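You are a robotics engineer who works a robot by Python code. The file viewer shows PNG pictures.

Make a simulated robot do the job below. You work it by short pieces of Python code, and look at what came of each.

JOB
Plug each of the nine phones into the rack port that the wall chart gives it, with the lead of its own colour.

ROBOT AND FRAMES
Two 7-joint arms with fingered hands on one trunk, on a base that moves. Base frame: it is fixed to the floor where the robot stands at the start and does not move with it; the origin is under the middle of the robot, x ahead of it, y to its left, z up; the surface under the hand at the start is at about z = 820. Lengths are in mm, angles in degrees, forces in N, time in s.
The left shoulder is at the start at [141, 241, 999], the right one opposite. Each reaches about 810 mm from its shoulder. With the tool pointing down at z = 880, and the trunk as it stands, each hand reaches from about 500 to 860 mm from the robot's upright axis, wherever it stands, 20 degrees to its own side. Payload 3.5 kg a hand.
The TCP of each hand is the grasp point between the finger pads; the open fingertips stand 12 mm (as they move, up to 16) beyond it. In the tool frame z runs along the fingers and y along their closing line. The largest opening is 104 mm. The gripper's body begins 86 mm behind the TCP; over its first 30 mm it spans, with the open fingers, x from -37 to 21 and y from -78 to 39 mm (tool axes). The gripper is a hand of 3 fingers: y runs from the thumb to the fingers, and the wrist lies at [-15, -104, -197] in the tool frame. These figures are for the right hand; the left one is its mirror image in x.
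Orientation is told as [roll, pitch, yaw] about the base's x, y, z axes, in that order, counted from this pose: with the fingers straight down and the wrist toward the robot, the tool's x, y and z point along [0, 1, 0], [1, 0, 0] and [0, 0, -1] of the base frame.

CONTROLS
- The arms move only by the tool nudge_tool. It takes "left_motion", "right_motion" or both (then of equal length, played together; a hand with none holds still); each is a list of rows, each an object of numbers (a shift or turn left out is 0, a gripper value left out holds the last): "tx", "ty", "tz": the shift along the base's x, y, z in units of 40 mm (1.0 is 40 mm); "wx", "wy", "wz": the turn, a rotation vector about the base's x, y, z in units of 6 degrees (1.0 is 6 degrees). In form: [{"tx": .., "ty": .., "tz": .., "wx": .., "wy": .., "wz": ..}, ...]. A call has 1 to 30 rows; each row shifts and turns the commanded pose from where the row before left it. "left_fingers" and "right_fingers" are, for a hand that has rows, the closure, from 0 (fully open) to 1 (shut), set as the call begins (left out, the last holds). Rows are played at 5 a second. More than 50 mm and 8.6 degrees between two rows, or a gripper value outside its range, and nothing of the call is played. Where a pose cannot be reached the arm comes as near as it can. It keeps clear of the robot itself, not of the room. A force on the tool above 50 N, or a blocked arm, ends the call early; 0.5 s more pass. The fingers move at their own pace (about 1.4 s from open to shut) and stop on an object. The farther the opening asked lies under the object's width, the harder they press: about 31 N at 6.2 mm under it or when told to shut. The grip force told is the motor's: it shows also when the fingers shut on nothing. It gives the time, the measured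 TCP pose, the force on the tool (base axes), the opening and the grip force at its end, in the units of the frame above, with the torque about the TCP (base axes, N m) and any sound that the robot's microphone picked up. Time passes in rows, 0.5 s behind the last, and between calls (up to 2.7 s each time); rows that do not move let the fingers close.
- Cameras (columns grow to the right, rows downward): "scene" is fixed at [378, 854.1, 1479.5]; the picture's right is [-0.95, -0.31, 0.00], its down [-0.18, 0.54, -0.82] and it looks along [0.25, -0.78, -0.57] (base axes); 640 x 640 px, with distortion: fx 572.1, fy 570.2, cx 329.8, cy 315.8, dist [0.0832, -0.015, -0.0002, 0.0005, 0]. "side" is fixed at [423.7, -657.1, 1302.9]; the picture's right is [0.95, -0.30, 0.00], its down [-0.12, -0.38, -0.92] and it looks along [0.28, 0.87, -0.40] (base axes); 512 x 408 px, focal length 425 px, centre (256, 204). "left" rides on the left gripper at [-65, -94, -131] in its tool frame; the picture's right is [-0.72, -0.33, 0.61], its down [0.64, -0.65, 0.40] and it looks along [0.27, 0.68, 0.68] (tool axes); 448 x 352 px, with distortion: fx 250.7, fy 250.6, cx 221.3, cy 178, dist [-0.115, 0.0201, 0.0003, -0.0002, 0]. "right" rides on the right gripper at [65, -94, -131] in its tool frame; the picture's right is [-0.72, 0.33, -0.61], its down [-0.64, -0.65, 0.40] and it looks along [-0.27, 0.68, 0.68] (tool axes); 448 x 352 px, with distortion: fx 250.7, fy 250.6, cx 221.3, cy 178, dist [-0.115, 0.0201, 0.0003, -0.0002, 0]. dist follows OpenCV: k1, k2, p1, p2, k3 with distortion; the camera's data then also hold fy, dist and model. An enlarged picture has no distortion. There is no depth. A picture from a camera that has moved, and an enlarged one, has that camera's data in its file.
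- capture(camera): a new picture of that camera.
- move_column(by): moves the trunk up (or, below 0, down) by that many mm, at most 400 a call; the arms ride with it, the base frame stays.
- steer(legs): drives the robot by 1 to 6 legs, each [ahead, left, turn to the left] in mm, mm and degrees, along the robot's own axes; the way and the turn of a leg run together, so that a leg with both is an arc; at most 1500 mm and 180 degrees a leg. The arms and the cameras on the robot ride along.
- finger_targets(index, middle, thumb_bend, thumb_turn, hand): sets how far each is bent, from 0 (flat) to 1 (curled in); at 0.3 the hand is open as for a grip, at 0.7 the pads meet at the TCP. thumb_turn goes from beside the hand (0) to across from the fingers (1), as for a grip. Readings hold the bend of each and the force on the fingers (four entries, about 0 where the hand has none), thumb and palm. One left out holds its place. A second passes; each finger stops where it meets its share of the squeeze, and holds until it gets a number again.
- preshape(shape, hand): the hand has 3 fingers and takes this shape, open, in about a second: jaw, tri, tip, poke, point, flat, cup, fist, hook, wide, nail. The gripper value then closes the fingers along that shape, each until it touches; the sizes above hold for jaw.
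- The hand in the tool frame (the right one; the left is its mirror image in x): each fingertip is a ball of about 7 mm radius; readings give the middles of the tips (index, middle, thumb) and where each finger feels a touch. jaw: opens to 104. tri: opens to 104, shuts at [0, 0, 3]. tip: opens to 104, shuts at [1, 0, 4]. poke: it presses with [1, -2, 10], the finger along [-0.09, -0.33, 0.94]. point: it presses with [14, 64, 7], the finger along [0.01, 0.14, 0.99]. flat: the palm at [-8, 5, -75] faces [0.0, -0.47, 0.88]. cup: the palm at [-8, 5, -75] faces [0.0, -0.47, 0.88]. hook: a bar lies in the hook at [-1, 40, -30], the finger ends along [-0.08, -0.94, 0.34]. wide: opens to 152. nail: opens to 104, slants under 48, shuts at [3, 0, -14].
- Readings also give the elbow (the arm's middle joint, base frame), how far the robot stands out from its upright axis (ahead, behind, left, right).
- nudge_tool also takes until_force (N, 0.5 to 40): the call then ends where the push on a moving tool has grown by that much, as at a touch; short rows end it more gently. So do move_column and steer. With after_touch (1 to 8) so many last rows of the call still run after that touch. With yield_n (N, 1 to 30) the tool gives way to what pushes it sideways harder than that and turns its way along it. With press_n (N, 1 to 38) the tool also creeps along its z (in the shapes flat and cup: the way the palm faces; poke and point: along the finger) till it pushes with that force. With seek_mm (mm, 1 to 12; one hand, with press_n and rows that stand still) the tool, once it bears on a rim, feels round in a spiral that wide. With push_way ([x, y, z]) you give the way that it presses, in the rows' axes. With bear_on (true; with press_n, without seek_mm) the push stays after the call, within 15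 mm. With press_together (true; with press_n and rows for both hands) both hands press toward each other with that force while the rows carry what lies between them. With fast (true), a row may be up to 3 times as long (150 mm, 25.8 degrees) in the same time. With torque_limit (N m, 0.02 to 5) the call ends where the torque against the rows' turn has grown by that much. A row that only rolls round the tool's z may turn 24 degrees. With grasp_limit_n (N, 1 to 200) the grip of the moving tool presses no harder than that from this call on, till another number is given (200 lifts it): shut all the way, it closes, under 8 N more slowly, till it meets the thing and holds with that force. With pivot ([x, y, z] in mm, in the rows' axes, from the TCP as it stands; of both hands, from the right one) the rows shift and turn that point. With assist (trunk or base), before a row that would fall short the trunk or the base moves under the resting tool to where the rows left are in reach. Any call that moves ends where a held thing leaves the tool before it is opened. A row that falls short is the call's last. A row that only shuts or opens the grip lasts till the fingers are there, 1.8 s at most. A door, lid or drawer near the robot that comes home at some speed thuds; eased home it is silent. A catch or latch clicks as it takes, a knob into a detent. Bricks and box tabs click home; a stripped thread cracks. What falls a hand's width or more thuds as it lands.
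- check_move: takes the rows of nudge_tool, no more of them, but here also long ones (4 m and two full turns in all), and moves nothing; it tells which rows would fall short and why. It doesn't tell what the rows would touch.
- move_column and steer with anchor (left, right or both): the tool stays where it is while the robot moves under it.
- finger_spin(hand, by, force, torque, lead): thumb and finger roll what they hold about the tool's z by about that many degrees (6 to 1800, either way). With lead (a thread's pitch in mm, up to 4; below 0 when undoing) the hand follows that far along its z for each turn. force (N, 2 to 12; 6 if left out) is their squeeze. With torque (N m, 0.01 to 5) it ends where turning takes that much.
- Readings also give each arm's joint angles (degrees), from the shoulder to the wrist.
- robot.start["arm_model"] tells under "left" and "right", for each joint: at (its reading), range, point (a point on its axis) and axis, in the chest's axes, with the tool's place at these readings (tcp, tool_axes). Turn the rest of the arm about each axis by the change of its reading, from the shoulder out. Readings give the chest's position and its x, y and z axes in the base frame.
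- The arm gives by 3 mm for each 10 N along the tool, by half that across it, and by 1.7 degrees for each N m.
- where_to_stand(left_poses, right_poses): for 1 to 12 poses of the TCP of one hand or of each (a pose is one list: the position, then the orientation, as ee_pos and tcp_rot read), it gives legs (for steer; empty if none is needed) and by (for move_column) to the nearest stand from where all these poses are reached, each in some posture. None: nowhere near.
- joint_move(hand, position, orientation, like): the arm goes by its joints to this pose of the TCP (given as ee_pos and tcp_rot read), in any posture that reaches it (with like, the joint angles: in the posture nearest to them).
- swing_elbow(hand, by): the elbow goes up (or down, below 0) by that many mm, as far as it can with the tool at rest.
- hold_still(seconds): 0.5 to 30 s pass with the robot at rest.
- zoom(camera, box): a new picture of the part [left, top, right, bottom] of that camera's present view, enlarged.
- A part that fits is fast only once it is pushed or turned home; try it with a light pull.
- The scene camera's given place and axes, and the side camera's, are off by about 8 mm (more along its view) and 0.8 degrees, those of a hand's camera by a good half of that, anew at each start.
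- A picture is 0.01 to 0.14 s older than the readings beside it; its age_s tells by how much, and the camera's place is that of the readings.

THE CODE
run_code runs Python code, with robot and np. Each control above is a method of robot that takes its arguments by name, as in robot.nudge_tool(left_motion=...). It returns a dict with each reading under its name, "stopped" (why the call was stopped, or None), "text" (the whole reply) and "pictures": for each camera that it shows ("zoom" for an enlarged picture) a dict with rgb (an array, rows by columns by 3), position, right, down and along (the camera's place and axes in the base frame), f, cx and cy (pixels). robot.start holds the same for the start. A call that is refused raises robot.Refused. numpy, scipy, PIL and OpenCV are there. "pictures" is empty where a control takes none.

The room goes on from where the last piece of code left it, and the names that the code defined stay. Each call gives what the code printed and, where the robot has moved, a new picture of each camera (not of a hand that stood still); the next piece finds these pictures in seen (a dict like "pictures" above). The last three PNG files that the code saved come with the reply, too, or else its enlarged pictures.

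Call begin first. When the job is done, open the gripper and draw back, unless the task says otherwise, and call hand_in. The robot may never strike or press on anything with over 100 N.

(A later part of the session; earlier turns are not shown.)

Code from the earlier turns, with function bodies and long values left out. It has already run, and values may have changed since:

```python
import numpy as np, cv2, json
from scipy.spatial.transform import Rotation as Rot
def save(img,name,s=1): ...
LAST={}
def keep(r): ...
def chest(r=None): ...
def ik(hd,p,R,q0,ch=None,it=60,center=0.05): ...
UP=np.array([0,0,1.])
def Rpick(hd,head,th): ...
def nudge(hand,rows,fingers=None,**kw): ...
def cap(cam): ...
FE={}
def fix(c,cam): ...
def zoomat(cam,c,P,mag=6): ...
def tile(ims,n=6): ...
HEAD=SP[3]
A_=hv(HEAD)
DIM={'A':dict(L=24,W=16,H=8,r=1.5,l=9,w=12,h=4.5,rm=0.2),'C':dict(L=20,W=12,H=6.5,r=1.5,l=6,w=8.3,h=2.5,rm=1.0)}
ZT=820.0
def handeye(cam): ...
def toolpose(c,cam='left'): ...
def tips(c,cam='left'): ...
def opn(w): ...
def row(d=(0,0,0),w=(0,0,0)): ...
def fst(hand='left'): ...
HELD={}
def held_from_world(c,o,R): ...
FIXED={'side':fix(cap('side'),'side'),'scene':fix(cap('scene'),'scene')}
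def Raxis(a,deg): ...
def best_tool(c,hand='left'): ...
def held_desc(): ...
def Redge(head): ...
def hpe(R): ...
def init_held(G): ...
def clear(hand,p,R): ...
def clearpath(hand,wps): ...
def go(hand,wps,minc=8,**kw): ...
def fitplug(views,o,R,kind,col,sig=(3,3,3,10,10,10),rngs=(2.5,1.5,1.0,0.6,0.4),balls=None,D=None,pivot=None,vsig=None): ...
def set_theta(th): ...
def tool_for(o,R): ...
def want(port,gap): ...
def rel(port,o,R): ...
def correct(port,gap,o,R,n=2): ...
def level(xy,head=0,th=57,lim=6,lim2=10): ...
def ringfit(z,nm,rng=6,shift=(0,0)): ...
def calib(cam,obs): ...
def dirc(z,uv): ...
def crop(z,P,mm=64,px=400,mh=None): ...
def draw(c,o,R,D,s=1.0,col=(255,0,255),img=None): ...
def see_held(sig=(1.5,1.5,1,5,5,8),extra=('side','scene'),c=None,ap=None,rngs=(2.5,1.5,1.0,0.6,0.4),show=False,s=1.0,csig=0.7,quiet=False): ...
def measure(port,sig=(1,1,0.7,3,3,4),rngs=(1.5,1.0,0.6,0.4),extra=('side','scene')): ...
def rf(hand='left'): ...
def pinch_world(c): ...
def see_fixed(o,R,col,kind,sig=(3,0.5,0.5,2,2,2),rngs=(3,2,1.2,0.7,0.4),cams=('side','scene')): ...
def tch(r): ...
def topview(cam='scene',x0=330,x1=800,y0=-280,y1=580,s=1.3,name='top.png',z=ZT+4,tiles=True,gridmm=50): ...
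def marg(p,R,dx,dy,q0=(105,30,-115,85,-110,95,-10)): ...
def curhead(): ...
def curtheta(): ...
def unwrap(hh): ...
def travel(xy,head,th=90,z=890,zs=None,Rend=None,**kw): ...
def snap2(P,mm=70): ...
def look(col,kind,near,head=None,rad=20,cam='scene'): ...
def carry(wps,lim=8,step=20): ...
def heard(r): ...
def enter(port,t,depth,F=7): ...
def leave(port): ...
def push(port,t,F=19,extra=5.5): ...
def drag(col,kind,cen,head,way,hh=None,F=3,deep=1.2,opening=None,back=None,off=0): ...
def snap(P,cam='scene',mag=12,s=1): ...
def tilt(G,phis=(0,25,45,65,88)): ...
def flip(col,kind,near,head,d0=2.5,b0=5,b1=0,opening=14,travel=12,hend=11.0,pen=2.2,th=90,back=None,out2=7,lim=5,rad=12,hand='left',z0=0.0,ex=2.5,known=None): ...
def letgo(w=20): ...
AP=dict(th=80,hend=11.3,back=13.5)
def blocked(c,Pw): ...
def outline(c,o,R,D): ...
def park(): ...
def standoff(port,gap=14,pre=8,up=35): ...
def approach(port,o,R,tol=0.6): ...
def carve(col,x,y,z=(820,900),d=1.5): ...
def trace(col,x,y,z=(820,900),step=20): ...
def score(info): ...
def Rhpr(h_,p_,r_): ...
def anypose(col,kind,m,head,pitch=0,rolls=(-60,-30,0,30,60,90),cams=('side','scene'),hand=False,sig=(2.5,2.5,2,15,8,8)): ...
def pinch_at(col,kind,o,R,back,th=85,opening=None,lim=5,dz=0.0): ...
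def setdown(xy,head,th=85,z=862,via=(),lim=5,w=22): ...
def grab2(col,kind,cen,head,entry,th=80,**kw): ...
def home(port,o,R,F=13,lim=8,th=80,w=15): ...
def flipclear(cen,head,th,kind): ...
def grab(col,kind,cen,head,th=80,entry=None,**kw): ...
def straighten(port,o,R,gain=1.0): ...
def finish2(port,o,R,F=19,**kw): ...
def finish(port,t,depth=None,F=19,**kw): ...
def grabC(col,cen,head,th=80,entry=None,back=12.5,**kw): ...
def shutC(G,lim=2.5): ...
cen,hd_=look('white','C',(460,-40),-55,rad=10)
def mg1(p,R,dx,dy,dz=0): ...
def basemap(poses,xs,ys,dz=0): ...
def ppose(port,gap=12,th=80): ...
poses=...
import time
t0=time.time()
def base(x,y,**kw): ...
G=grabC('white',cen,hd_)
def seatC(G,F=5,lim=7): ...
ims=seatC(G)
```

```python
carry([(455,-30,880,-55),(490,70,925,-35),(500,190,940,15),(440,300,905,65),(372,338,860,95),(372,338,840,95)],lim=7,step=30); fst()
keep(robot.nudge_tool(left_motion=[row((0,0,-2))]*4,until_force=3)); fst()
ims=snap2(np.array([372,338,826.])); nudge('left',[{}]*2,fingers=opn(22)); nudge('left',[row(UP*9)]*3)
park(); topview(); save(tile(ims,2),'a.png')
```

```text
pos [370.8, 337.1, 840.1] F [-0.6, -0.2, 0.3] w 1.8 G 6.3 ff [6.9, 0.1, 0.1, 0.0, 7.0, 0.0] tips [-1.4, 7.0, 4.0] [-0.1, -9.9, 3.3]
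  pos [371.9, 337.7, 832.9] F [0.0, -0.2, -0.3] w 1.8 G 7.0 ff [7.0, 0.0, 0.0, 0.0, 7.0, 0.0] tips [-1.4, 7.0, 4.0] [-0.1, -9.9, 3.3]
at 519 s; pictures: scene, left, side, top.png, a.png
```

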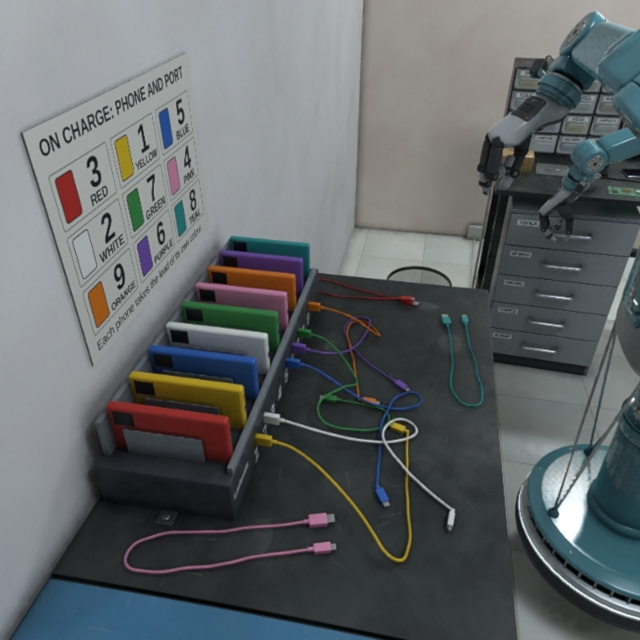

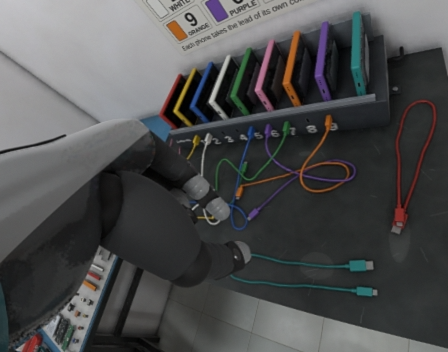

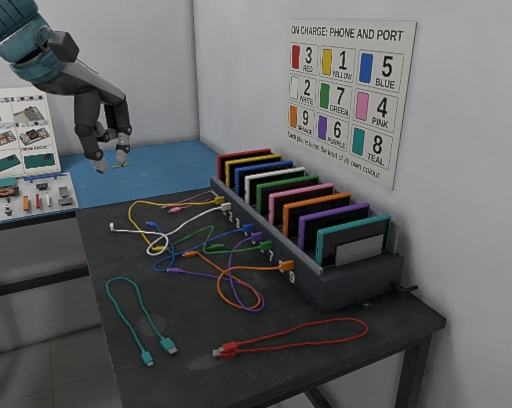

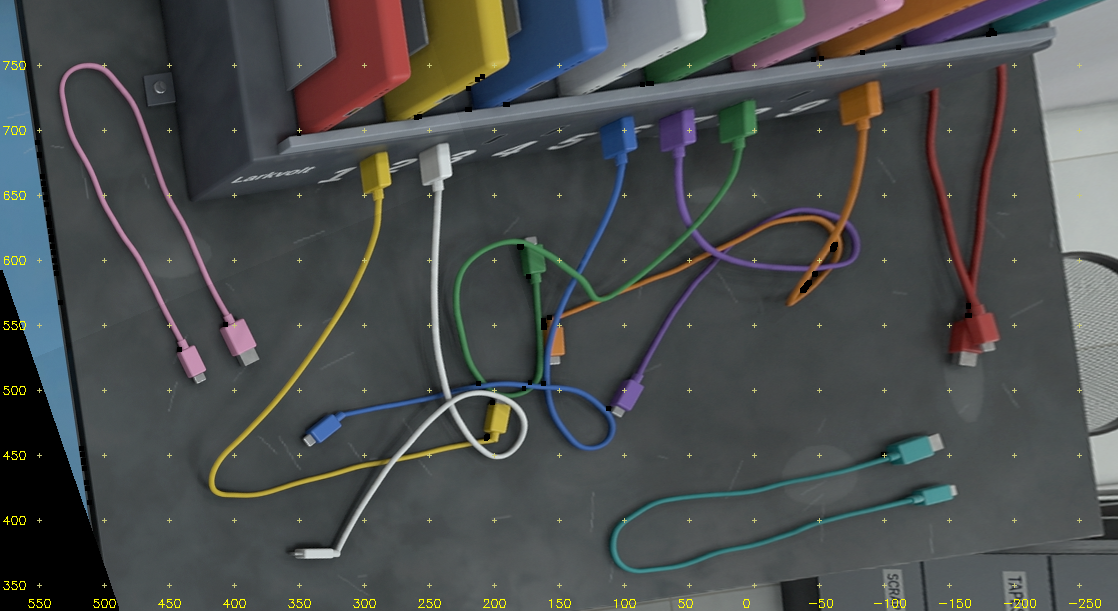

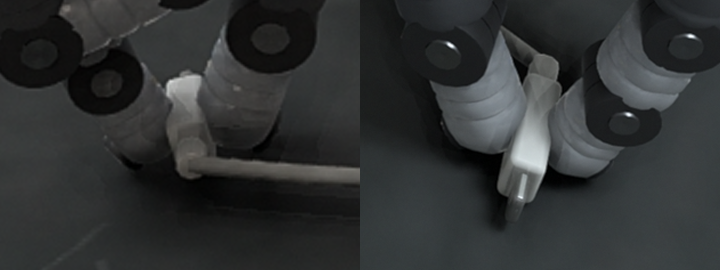

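```python
cen,hd_=look('teal','A',(453,-119),-70,rad=10)
G=grab('teal','A',cen,hd_,**AP)
save(tile(G['ims'],3),'a.png')
```

```text
scene teal A centre [ 453.25 -119.68  824.  ] [-71.08  -0.19  -0.47] 1.33 ['104+48/172']
  left teal A centre [ 452.94 -116.81  824.05] [-71.14  -0.6    1.16] 0.68 ['67+61/198']
  pos [450.7, -117.6, 834.3] F [-0.1, -0.1, 0.1] w 14.6 G 0.1 ff [0.2, 0.0, 0.1, 0.0, 0.0, 0.0] tips [-0.5, 12.3, 4.1] [0.0, -16.8, 3.7]
None
  pos [444.2, -119.9, 832.1] F [-0.3, 0.4, -0.1] w 5.4 G 5.1 ff [4.5, 0.0, 0.1, 0.0, 4.5, 0.0] tips [-1.6, 5.9, 4.4] [-0.1, -13.6, 2.6]
[[-1.7, 0.7, 2.9], None, [-1.7, -6.3, 3.4]]
 held theta 80.0 skew -7.2 roll 5.2 pinch in plug [-14.21  -0.37  -3.36] ['69+68/197', '75+77/226', '42+3/147'] | world [ 444.47 -135.65  829.61] [-78.11   0.23   5.34] dcam [-0.09 -0.49  0.26]
at 526 s; pictures: scene, left, side, a.png
```

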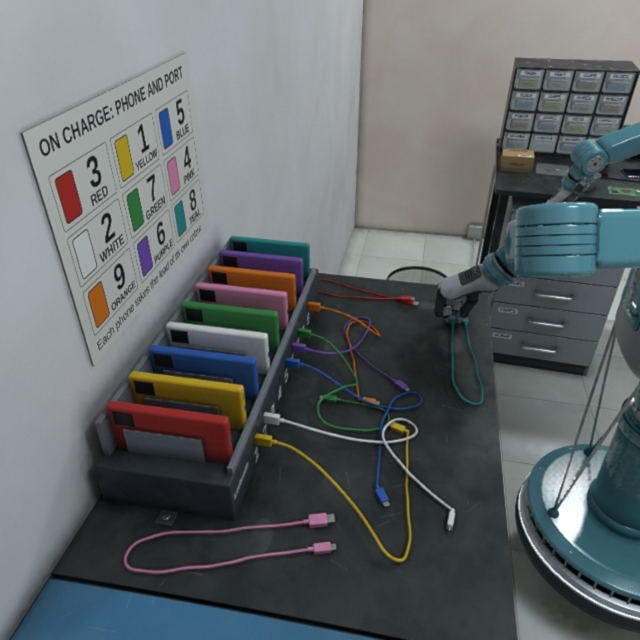

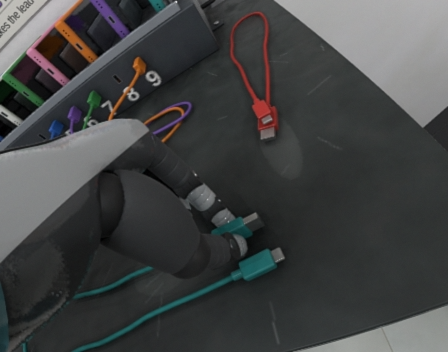

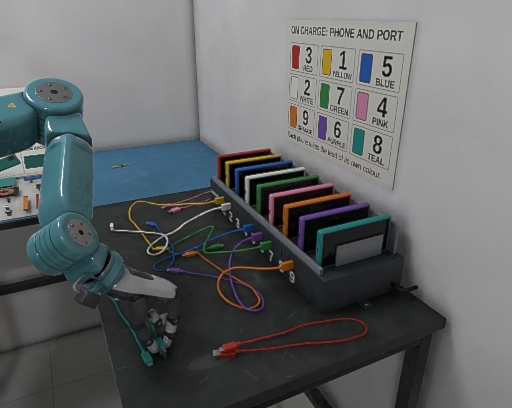

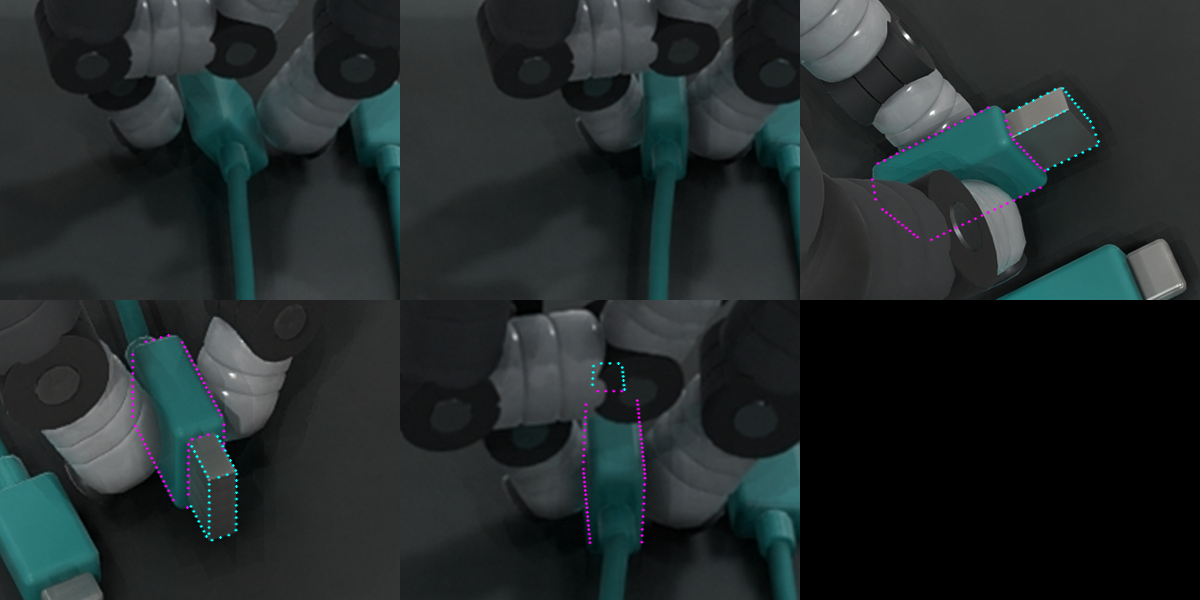

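```python
nudge('left',[row(UP*8)]*2,fingers=1,grasp_limit_n=8)
carry([(465,-100,900,-60),(520,-20,930,-10)],lim=8); fst()
base(45,-290)
carry([(630,10,920,12)],lim=8); fst()
o,R_,ims,t,e=standoff('8')
save(tile(ims,3),'a.png')
```

```text
pos [521.7, -20.7, 929.9] F [0.0, 0.9, -0.1] w 4.2 G 7.7 ff [7.9, 0.0, 0.0, 0.0, 8.0, 0.0] tips [-1.5, 5.0, 4.8] [-0.1, -13.6, 2.6]
 base [42.9, -287.0, 0.1] 
  pos [628.5, 10.3, 920.6] F [0.4, -0.3, 0.8] w 4.2 G 7.9 ff [8.0, 0.1, 0.0, 0.0, 7.9, 0.1] tips [-1.3, 5.7, 4.2] [-0.1, -13.6, 2.6]
 held theta 80.9 skew -7.4 roll 5.9 pinch in plug [-14.15   0.15  -3.05] ['71+76/220', '33+48/184', '33+45/184'] | world [644.37   8.21 916.63] [4.87 0.72 5.52] dcam [-0.03  0.41 -0.36]
 end clearance (6.4, 'thMCP', 'rack')
 held theta 80.5 skew -7.2 roll 5.5 pinch in plug [-14.24  -0.32  -3.32] ['57+85/220', '30+21/181', '55+55/183'] | world [680.91  20.7  868.35] [ 8.21  0.04 -0.31] dcam [-0.57 -0.57 -0.39]
  >> tip vs port (in,left,up) [-12.63  -0.69   0.72] turn (roll,pitch down,yaw) [ 0.31 -0.04  0.04]
at 534 s; pictures: scene, right, left, side, a.png
```

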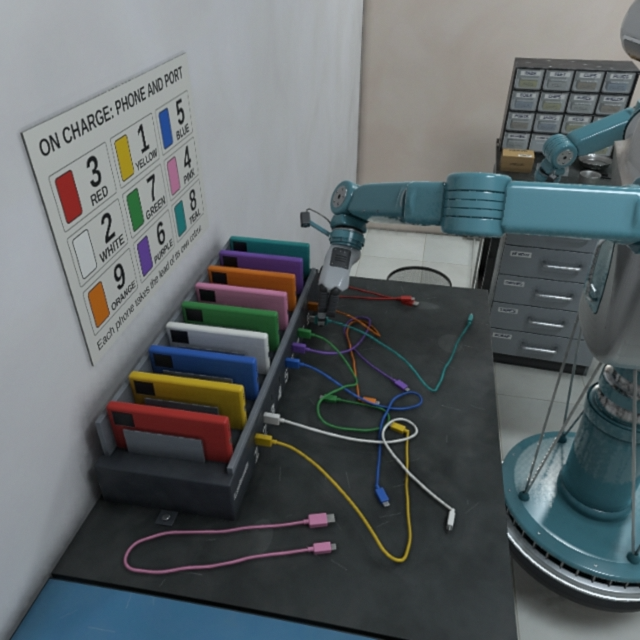

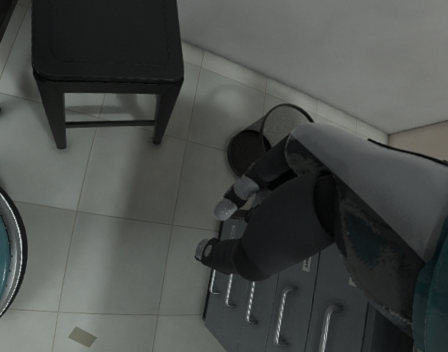

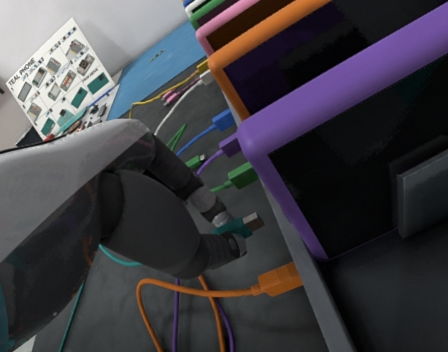

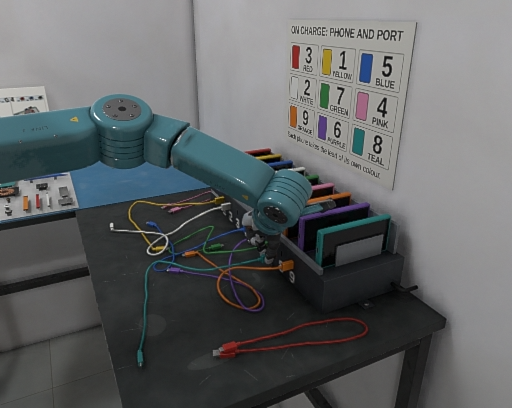

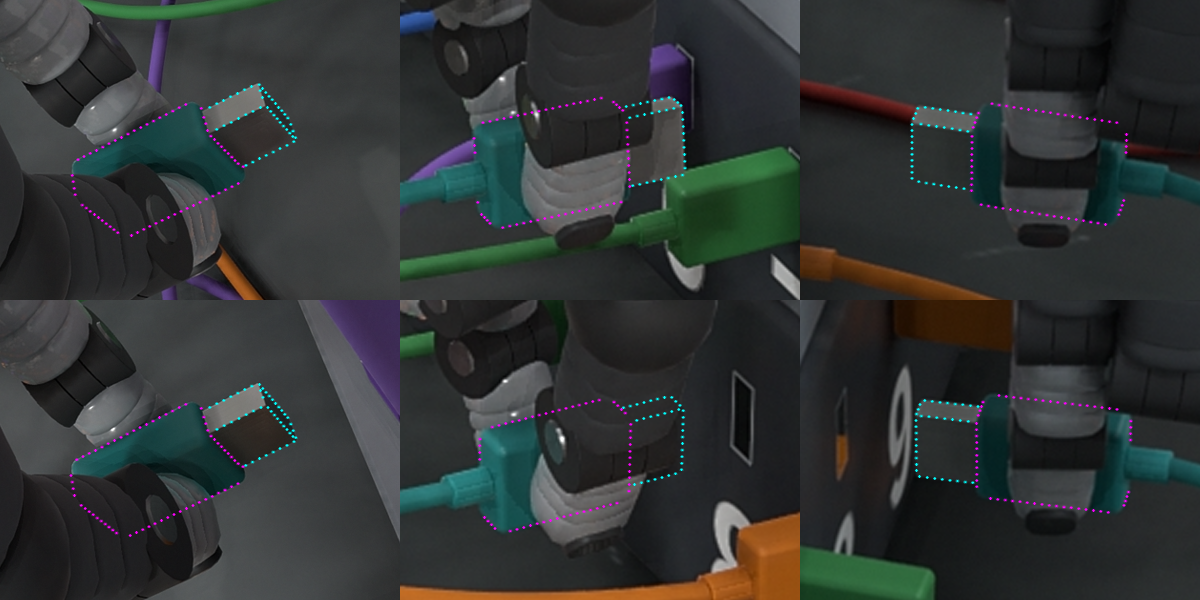

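```python
nudge('left',[{}]*2,fingers=1,grasp_limit_n=9); fst()
o,R_,im0,t,e=approach('8',o,R_)
save(tile(im0,3),'b.png')
if np.abs(t[1:]).max()<1 and np.abs(e).max()<2.5:
    finish('8',t,depth=7.5,w=18); park(); topview();
```

```text
pos [666.4, 21.1, 870.7] F [1.0, 0.6, -0.3] w 4.0 G 9.3 ff [8.3, 0.0, 0.0, 0.0, 8.4, 0.1] tips [-1.3, 5.7, 4.2] [0.0, -11.8, 2.5]
 held theta 80.9 skew -7.2 roll 6.5 pinch in plug [-14.24  -0.1   -2.84] ['70+27/155', '33+1/181', '51+69/184'] | world [687.77  23.39 867.27] [8.27 0.37 1.16] dcam [-0.39  0.83 -0.39]
  >> tip vs port (in,left,up) [-5.46  1.01 -0.29] turn (roll,pitch down,yaw) [-1.16 -0.37  0.09]
 held theta 80.9 skew -7.4 roll 6.6 pinch in plug [-14.07  -0.06  -2.78] ['69+7/136', '30+13/181', '48+50/183'] | world [691.43  22.38 867.77] [ 8.06 -0.37  0.2 ] dcam [ 1.45  0.33 -0.62]
  >> tip vs port (in,left,up) [-1.98 -0.54  0.08] turn (roll,pitch down,yaw) [-0.2   0.37 -0.11]
 enter: F [-4.64  0.77 -0.4 ]  []
 held theta 80.7 skew -9.3 roll 8.5 pinch in plug [-12.85   0.25  -2.  ] ['8+0/48', '42+0/138', '35+20/138'] | world [697.06  23.91 867.85] [ 6.27 -0.81  2.11] dcam [-0.46  0.25 -0.33]
  >> tip vs port (in,left,up) [ 3.8  -0.14  0.08] turn (roll,pitch down,yaw) [-2.09  0.84 -1.88]
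 fixed ['41+24/140', '66+24/141'] released [ 3.73 -0.27  0.02] [-0.31 -5.88 -2.62]
 home: f0 2.8 F [-12.9    0.24   2.3 ]  []
 fixed ['78+0/118', '59+4/118'] pushed [ 8.36 -0.19  0.64] [-0.05 -5.03 -2.71]
 straighten -1.6 2.7
 fixed ['82+0/114', '62+0/114'] [10.33 -0.14  0.17] [ 1.63 -0.55  0.46] [-9.93  1.22  0.8 ]
 push: f0 9.9 F [-16.56   0.76   2.2 ]  []
 fixed ['80+0/114', '63+0/93'] pushed [10.39 -0.2   0.13] [ 0.75 -0.4  -0.5 ]
 fixed ['86+0/114', '89+0/111'] left alone [10.19 -0.46  0.16] [ 0.15 -0.42 -3.3 ]
at 554 s; pictures: scene, left, side, b.png, a.png, top.png
```

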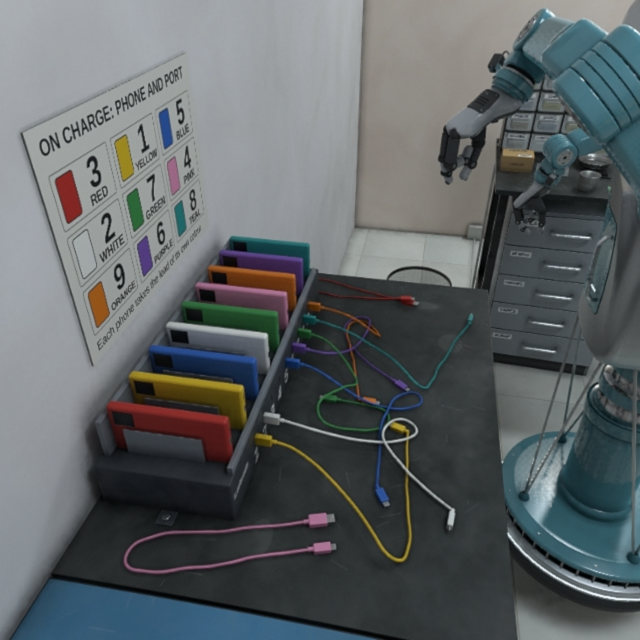

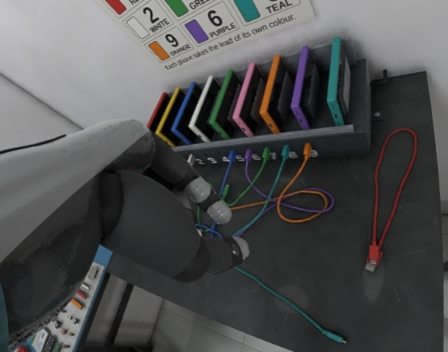

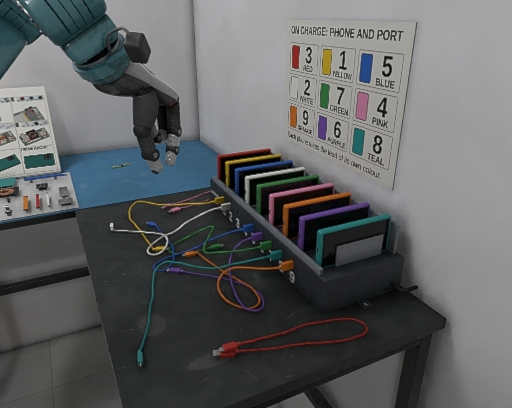

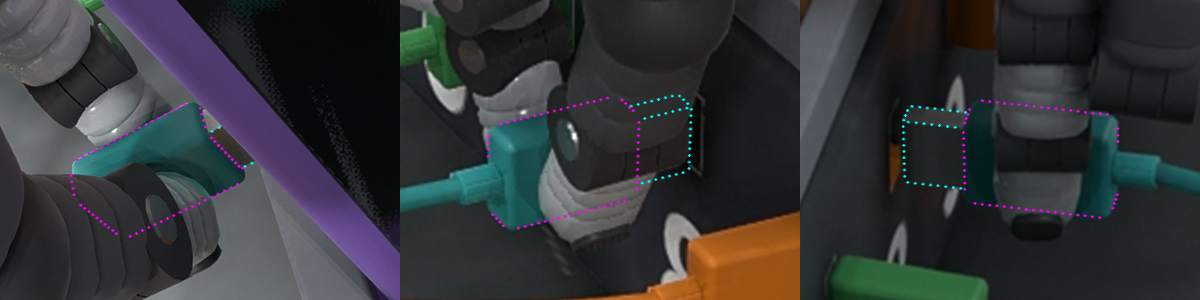

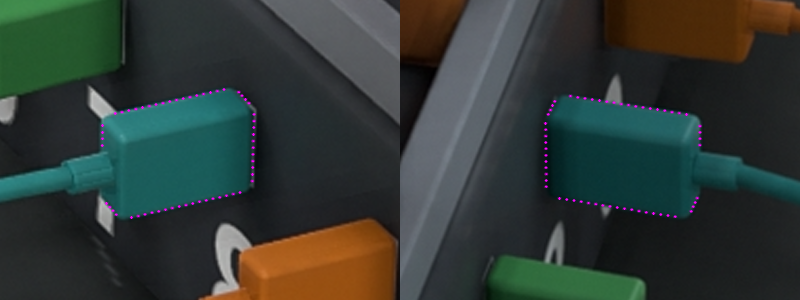

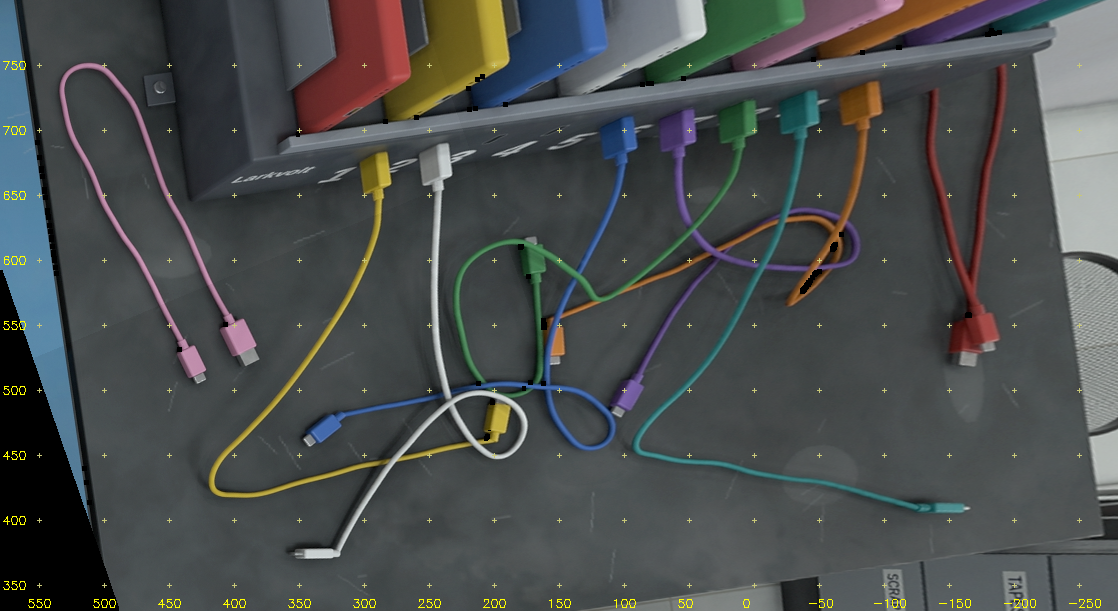

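```python
_keep=keep
def keep(r):
    r=_keep(r); s=heard(r)
    if s: print('  [sound]',s)
    return r
o,R_,ims=anypose('teal','C',(409,-146,826),-90,rolls=(60,90,120))
save(tile(ims,2),'a.png')
poses=[((409,-146,835),Rpick('left',-90,80)),((409,-146,905),Rpick('left',-90,80)),((450,-120,905),Rpick('left',-50,80)),ppose('teal'),ppose('teal',60),ppose('purple')]
basemap(poses,(-80,-40,0,40,70),(-380,-330,-280))
```

```text
  pose teal C mid [ 408.94 -141.11  825.78] [-91.09  -8.1   90.17] ['72+7/129', '82+2/102'] dcam [ 0.01  0.01 -0.01]
y -380 x-80:  17  13  20  -1  -1  -1 | x-40:   8   5  11  -1  -1  -1 | x0:   0  -1   2  -1  15  -1 | x40:  -1  -1  -1  16  14  18 | x70:  -1  -1  -1  15  13  16
y -330 x-80:  16  13  22  -1  -1  -1 | x-40:   7   4  13  -1  -1  -1 | x0:  -1  -1   4  -1  13  -1 | x40:  -1  -1  -1  14  13  16 | x70:  -1  -1  -1  13  13  15
y -280 x-80:  17  14  25  -1  -1  -1 | x-40:   9   5  16  -1  -1  -1 | x0:   1  -1   7  -1  11  -1 | x40:  -1  -1   0  12  11  14 | x70:  -1  -1  -1  11  12  13
at 554 s; pictures: a.png
```

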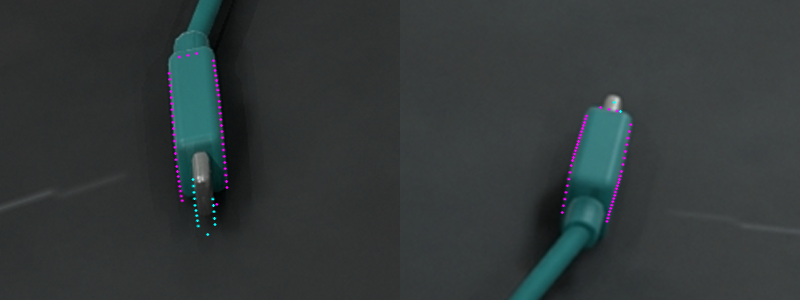

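```python
def edgefit(col,kind,m,head,hand=False,offs=(-6,-3,0,3,6)):
    D=DIM[kind]; m=np.array([m[0],m[1],ZT+D['W']/2]); vs=[fix(zoomat(e,FIXED[e],m,6),e) for e in('side','scene')]; vsig=[0.15,0.15]; balls=None
    if hand:
        c=fix(cap('left'),'left'); vs=[fix(zoomat('left',c,m,4.5),'left')]+vs; vsig=[0.7]+vsig; T=tips(c); balls=[(T[0],7.5),(T[2],9)]
    best=None
    for f in offs:
        R=Redge(head); o=m+R[:,0]*(D['L']/2+f)
        o,R,info=fitplug(vs,o,R,kind,col,sig=(2.5,0.25,2,5,5,1.5),rngs=(3,2,1,0.5),vsig=vsig,balls=balls)
        if best is None or score(info)>best[0]: best=(score(info),o,R,fitplug.T.copy(),info)
    n,o,R,TT,info=best; print('  edge',col,kind,'mid',o-R[:,0]*D['L']/2,hpe(R),info,'dcam',TT[0])
    return o,R,[draw(crop(v,m),o-t_,R,D) for v,t_ in zip(vs,TT)]
def pinch_edge(col,kind,m,head,back=12.5,th=80,opening=16,lim=7,entry=None):
    D=DIM[kind]; flipclear(m,head,th,kind)
    if entry is None: travel(m[:2],head,th,z=853,fingers=opn(opening),step=40,dstep=8)
    else:
        travel(entry,head,th,z=853,fingers=opn(opening),step=40,dstep=8); go('left',[([m[0],m[1],853],Rpick('left',head,th))],step=15)
    nudge('left',[{}]*2)
    o,R,ims=edgefit(col,kind,m,head,hand=True,offs=(-3,0,3)); head=unwrap(hpe(R)[0])
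    c=fix(cap('left'),'left'); pb,Rc,pc=best_tool(c); q=o-R[:,0]*back; R1=Rpick('left',head,th); rv=Rot.from_matrix(R1@Rc.T).as_rotvec(degrees=True)
    d=q-(pb+R1@np.array([0,-0.8,3.7])); d[2]=ZT+max(8.0,D['W']/2+1)-(pb+R1@np.array([0,0,3.7]))[2]
    nudge('left',[row((d[0]/2,d[1]/2,0),rv/2)]*2+[row((0,0,d[2]*0.4)),row((0,0,d[2]*0.35)),row((0,0,d[2]*0.25)),{}]); fst()
    nudge('left',[{}]*2,fingers=1,grasp_limit_n=2.5); nudge('left',[{}]*2,fingers=1,grasp_limit_n=lim); fst(); print(LAST.get('left_touch'))
    c=fix(cap('left'),'left'); held_from_world(c,o,R); HELD['col']=col; HELD['kind']=kind
    nudge('left',[row(UP*3),row(UP*6),{}])
    o,R,im2,c=see_held(sig=(1.5,1.5,1.5,6,6,6)); return ims+im2
base(-50,-300)
o,R_,ims=edgefit('teal','C',(409,-145),-91)
ims=pinch_edge('teal','C',o-R_[:,0]*11,unwrap(hpe(R_)[0]))
save(tile(ims,3),'a.png')
```

```text
base [-45.9, -303.9, -0.1] 
  edge teal C mid [ 409.01 -139.25  826.02] [-91.13  -0.19  -0.39] ['89+23/129', '75+5/105'] dcam [-0.05  0.01 -0.01]
  edge teal C mid [ 409.03 -138.16  826.66] [-91.19   0.05  -0.34] ['39+28/128', '89+16/129', '77+4/105'] dcam [-0.63 -0.25  0.52]
  pos [410.4, -136.4, 831.7] F [0.1, 0.6, 3.0] w 16.0 G 0.1 ff [0.1, 0.0, 0.0, 0.0, 2.5, 0.1] tips [0.7, 15.3, 3.5] [0.2, -16.0, 3.1]
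  pos [410.1, -135.1, 832.1] F [0.5, -0.4, 2.7] w 0.2 G 7.0 ff [9.0, 0.0, 0.1, 0.0, 11.7, 0.1] tips [-1.3, 3.5, 4.4] [-0.2, -13.1, 2.9]
[[-1.6, -0.3, 4.3], None, [0.9, -9.3, 6.1]]
 held theta 83.6 skew 1.2 roll 1.9 pinch in plug [-11.25   2.61  -2.  ] ['5+7/127', '7+4/129', '29+2/106'] | world [ 407.07 -146.75  835.79] [-89.88   3.67   1.77] dcam [-1.47 -0.01 -0.76]
at 563 s; pictures: scene, right, left, side, a.png
```

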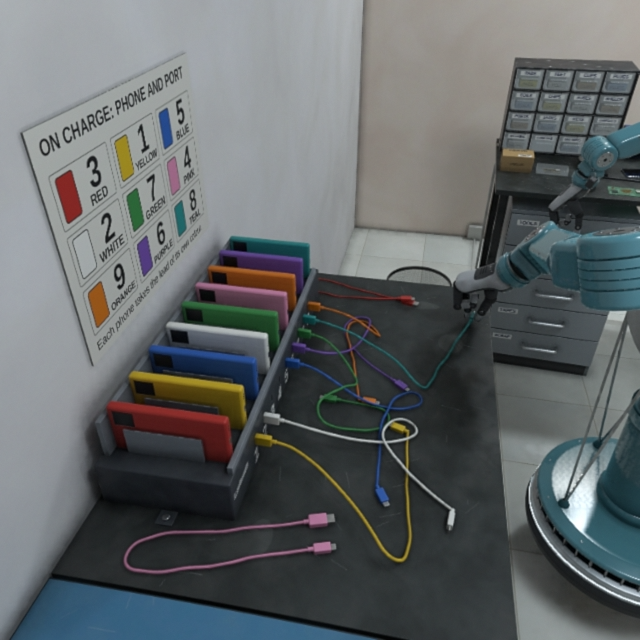

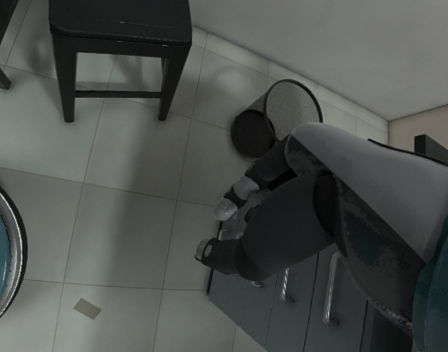

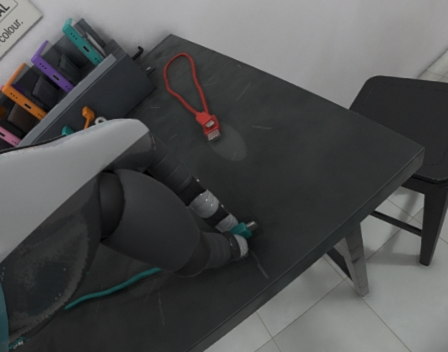

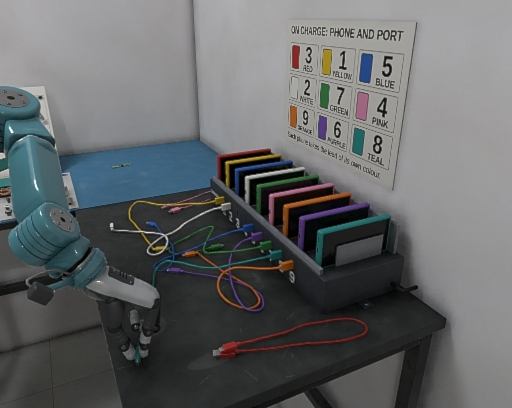

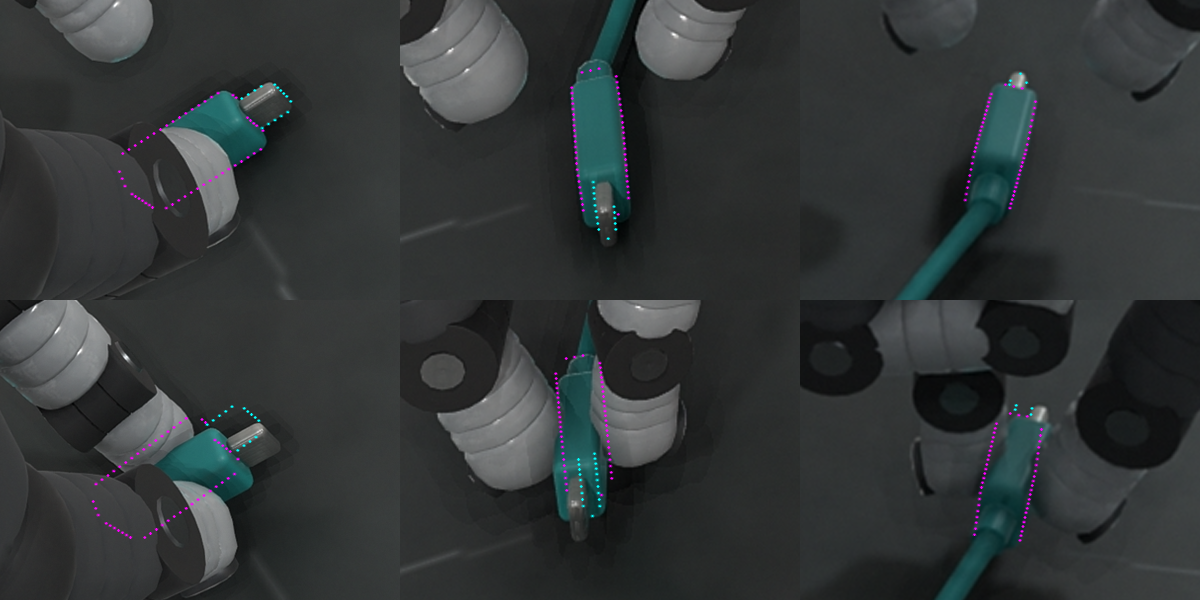

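```python
def refit(th=80,backs=(10.5,13.5),ups=(1,3),sig=(2,1.5,1.5,8,6,6)):
    col,kind=HELD['col'],HELD['kind']; D=DIM[kind]; c=fix(cap('left'),'left'); p,Rt=toolpose(c); t=np.array(LAST['left_fingertips'])
    mid=np.array([0,(t[0,1]+t[2,1])/2+0.3,3.7]); Rh=Rpick('left',0,th).T@Raxis(UP,-5)@Raxis([1,0,0],-6)@Redge(0); cen=p+Rt@mid
    vs=[fix(zoomat('left',c,cen,4.5),'left')]+[fix(zoomat(e,FIXED[e],cen,6),e) for e in('side','scene')]
    T=tips(c); balls=[(T[0],7.5),(T[2],9),(T[2]+Rt@np.array([0,-5,-7]),9),(T[2]+Rt@np.array([0,-10,-14]),10.5),(T[0]+Rt@np.array([0,5,-8]),8),(T[0]+Rt@np.array([-2,10,-15]),8.5)]; best=None
    for b in backs:
        for u in ups:
            R=Rt@Rh; o=cen+R[:,0]*b-R[:,1]*u
            o,R,info=fitplug(vs,o,R,kind,col,sig=sig,balls=balls,rngs=(3,2,1.2,0.7,0.4),pivot=[-b,u,0],vsig=[0.7,0.12,0.12])
            if best is None or score(info)>best[0]: best=(score(info),o,R,fitplug.T.copy(),info)
    n,o,R,TT,info=best; held_from_world(c,o-TT[0],R); print(' held',held_desc(),info,'| world',o,hpe(R),'dcam',TT[0])
    return o,R,[draw(crop(v,cen),o-t_,R,D) for v,t_ in zip(vs,TT)]
fst(); o,R_,ims=refit(); save(tile(ims,3),'a.png')
```

```text
pos [410.4, -135.6, 840.9] F [-0.4, -0.2, 0.3] w 0.2 G 3.2 ff [4.8, 0.0, 0.0, 0.0, 4.9, 0.1] tips [-1.3, 3.5, 4.4] [-0.6, -13.2, 4.6]
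 held theta 79.8 skew -4.3 roll -0.1 pinch in plug [-12.77   3.71  -3.61] ['27+27/128', '22+7/129', '30+6/102'] | world [ 405.4  -148.45  833.93] [-95.42  -0.19  -0.27] dcam [-0.41 -0.74 -0.66]
at 563 s; pictures: a.png
```

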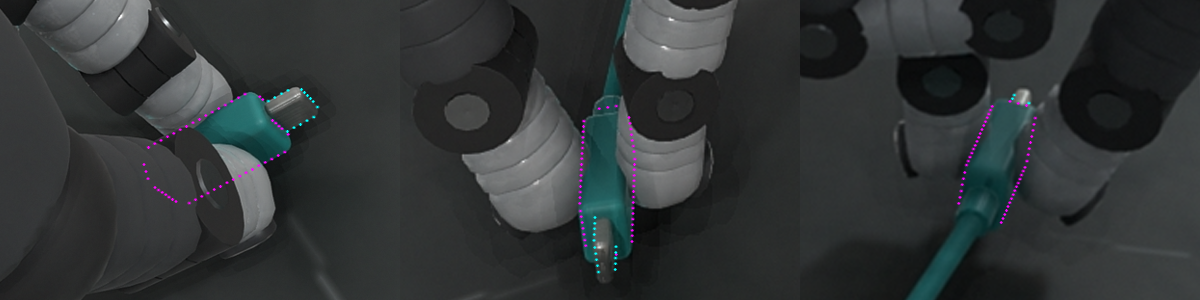

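```python
nudge('left',[{}]*2,fingers=1,grasp_limit_n=8); fst()
carry([(420,-130,890,-80),(470,-110,930,-40),(540,-70,960,5)],lim=8); fst()
base(45,-335)
carry([(660,-90,955,10)],lim=8); fst()
o,R_,ims,t,e=standoff('teal',up=15)
save(tile(ims,3),'a.png')
```

```text
pos [410.3, -135.6, 840.8] F [-1.3, 0.6, -0.6] w 0.2 G 3.3 ff [4.9, 0.1, 0.0, 0.0, 5.0, 0.0] tips [-0.3, 5.3, 3.9] [-0.6, -13.2, 4.6]
  pos [539.1, -70.9, 959.0] F [0.7, 0.0, -0.1] w 2.6 G 3.3 ff [3.8, 0.0, 0.0, 0.0, 3.7, 0.0] tips [-0.9, 8.1, 3.8] [-0.9, -10.0, 2.8]
 base [35.8, -334.9, -0.2] 
  pos [660.0, -89.1, 955.0] F [-0.9, 0.5, -0.7] w 3.0 G 3.1 ff [4.2, 0.1, 0.1, 0.1, 4.2, 0.1] tips [-0.9, 8.1, 3.8] [0.4, -10.1, 2.7]
 held theta 84.5 skew -3.7 roll 2.6 pinch in plug [-12.31   1.96  -1.05] ['26+16/127', '16+0/120', '30+27/122'] | world [673.06 -88.85 949.61] [6.49 4.56 2.34] dcam [-0.58  0.23  0.03]
 end clearance (3.2, 'iPIP', 'phones')
 held theta 85.7 skew -4.7 roll 3.7 pinch in plug [-12.97   2.39  -0.62] ['34+12/127', '18+0/118', '29+24/121'] | world [708.43 -84.53 928.98] [7.12 1.02 1.15] dcam [-0.28 -0.56 -0.28]
  >> tip vs port (in,left,up) [-13.85  -0.89  -0.52] turn (roll,pitch down,yaw) [-1.16 -1.01 -1.06]
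at 571 s; pictures: scene, right, left, side, a.png
```

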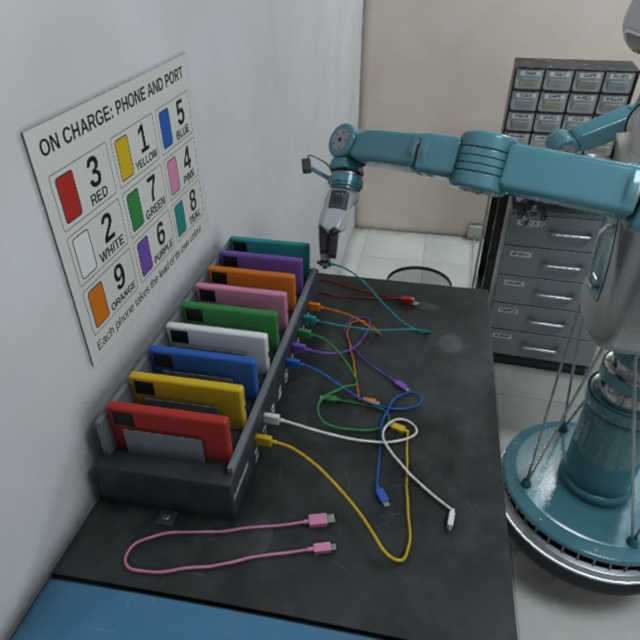

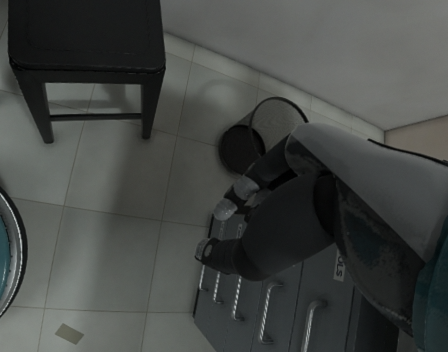

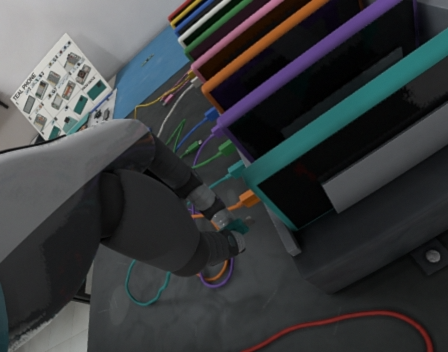

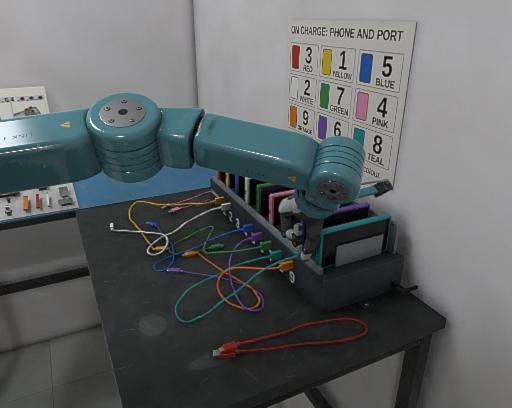

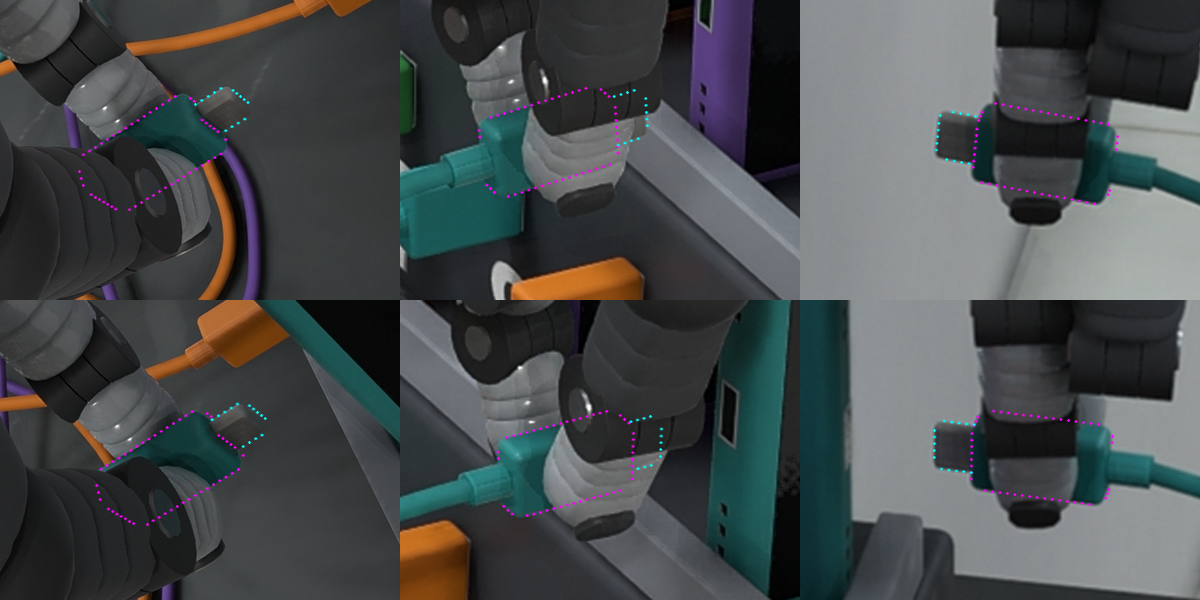

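```python
nudge('left',[{}]*3,fingers=1,grasp_limit_n=10); fst()
print(LAST.keys()); print({k:v for k,v in LAST.items() if k.startswith('left') and ('finger' in k or 'grip' in k or 'bend' in k or 'shape' in k)})
r=robot.hold_still(seconds=0.5); print(r['text'])
save(tile(snap2(FE['teal'],60),2),'a.png')
```

```text
pos [696.7, -85.6, 935.6] F [-0.5, -0.2, -0.6] w 3.5 G 4.4 ff [4.6, 0.1, 0.0, 0.0, 4.5, 0.0] tips [-0.9, 8.1, 3.8] [0.4, -10.1, 2.7]
dict_keys(['stopped', 'clock', 'left_ee_pos', 'left_tcp_rot', 'left_wrist_force', 'left_torque', 'left_grip_width', 'left_gripper_force', 'left_shape', 'left_bend', 'left_finger forces', 'left_fingertips', 'left_joint angles', 'left_elbow', 'right_ee_pos', 'right_tcp_rot', 'right_wrist_force', 'right_torque', 'right_grip_width', 'right_gripper_force', 'right_shape', 'right_bend', 'right_finger forces', 'right_fingertips', 'right_joint angles', 'right_elbow', 'trunk travel left (down, up)', 'robot x, y, heading', 'stands out', 'chest position', 'chest axes', 'arm_model', 'left_mean force', 'right_mean force', "right joints allow a turn about the tool's z of", "left joints allow a turn about the tool's z of", 'stopped in row 5 (left hand)', 'left_touch', 'stopped in row 4 (left hand)', 'stopped in row 7 (left hand)', 'stopped in row 14 (left hand)', 'stopped in row 10 (left hand)', 'stopped in row 12 (left hand)', 'heard', 'stopped in row 8 (left hand)', 'stopped in row 6 (left hand)'])
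{'left_grip_width': 3.5, 'left_gripper_force': 4.4, 'left_shape': 'tip', 'left_bend': [0.68, 0.99, 0.68, 1.0], 'left_finger forces': [4.6, 0.1, 0.0, 0.0, 4.5, 0.0], 'left_fingertips': [[-0.9, 8.1, 3.8], [8.2, -2.5, -55.5], [0.4, -10.1, 2.7]]}
clock: 572.6
left_ee_pos: [696.7, -85.5, 935.6]
left_tcp_rot: [-5.8, -2.3, 101.9]
left_wrist_force: [0.8, 0.3, 0.1]
left_mean force: [-0.1, -0.1, -0.09]
left_torque: [0.01, 0.0, -0.01]
left_grip_width: 3.5
left_gripper_force: 4.2
left_shape: tip
left_bend: [0.68, 0.99, 0.68, 1.0]
left_finger forces: [4.5, 0.0, 0.0, 0.1, 4.5, 0.0]
left_fingertips: [[-0.9, 8.1, 3.8], [8.2, -2.5, -55.5], [0.4, -10.1, 2.7]]
left_touch: [[-1.3, 3.4, 3.8], -, [-1.1, -4.1, 3.8]]
left_joint angles: [109.6, 5.9, -117.0, 39.7, -97.0, 103.2, -47.8]
left_elbow: [432.2, -88.6, 1162.4]
right_ee_pos: [299.8, -780.8, 759.7]
right_tcp_rot: [-0.1, 25.1, -20.3]
right_wrist_force: [-0.7, 0.8, -0.7]
right_mean force: [-0.11, -0.2, -0.31]
right_torque: [0.03, 0.0, 0.0]
right_grip_width: 22.3
right_gripper_force: 0.2
right_shape: tip
right_bend: [0.62, 0.93, 0.62, 1.0]
right_finger forces: [0.0, 0.0, 0.0, 0.1, 0.0, 0.0]
right_fingertips: [[0.0, 17.4, 3.8], [-8.4, -3.3, -47.3], [0.0, -17.9, 2.5]]
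right_joint angles: [108.8, 112.4, -128.6, 128.4, 57.6, -59.2, 45.9]
right_elbow: [39.4, -861.5, 1096.4]
trunk travel left (down, up): [-226.0, 528.0]
robot x, y, heading: [36.1, -335.0, -0.2]
stands out: [747.0, 240.0, 322.0, 596.0]
chest position: [111.1, -332.8, 1131.6]
chest axes: [[0.9809, -0.0012, -0.1945], [0.0012, 1.0, 0.0], [0.1945, -0.0002, 0.9809]]
at 573 s; pictures: scene, side, a.png
```

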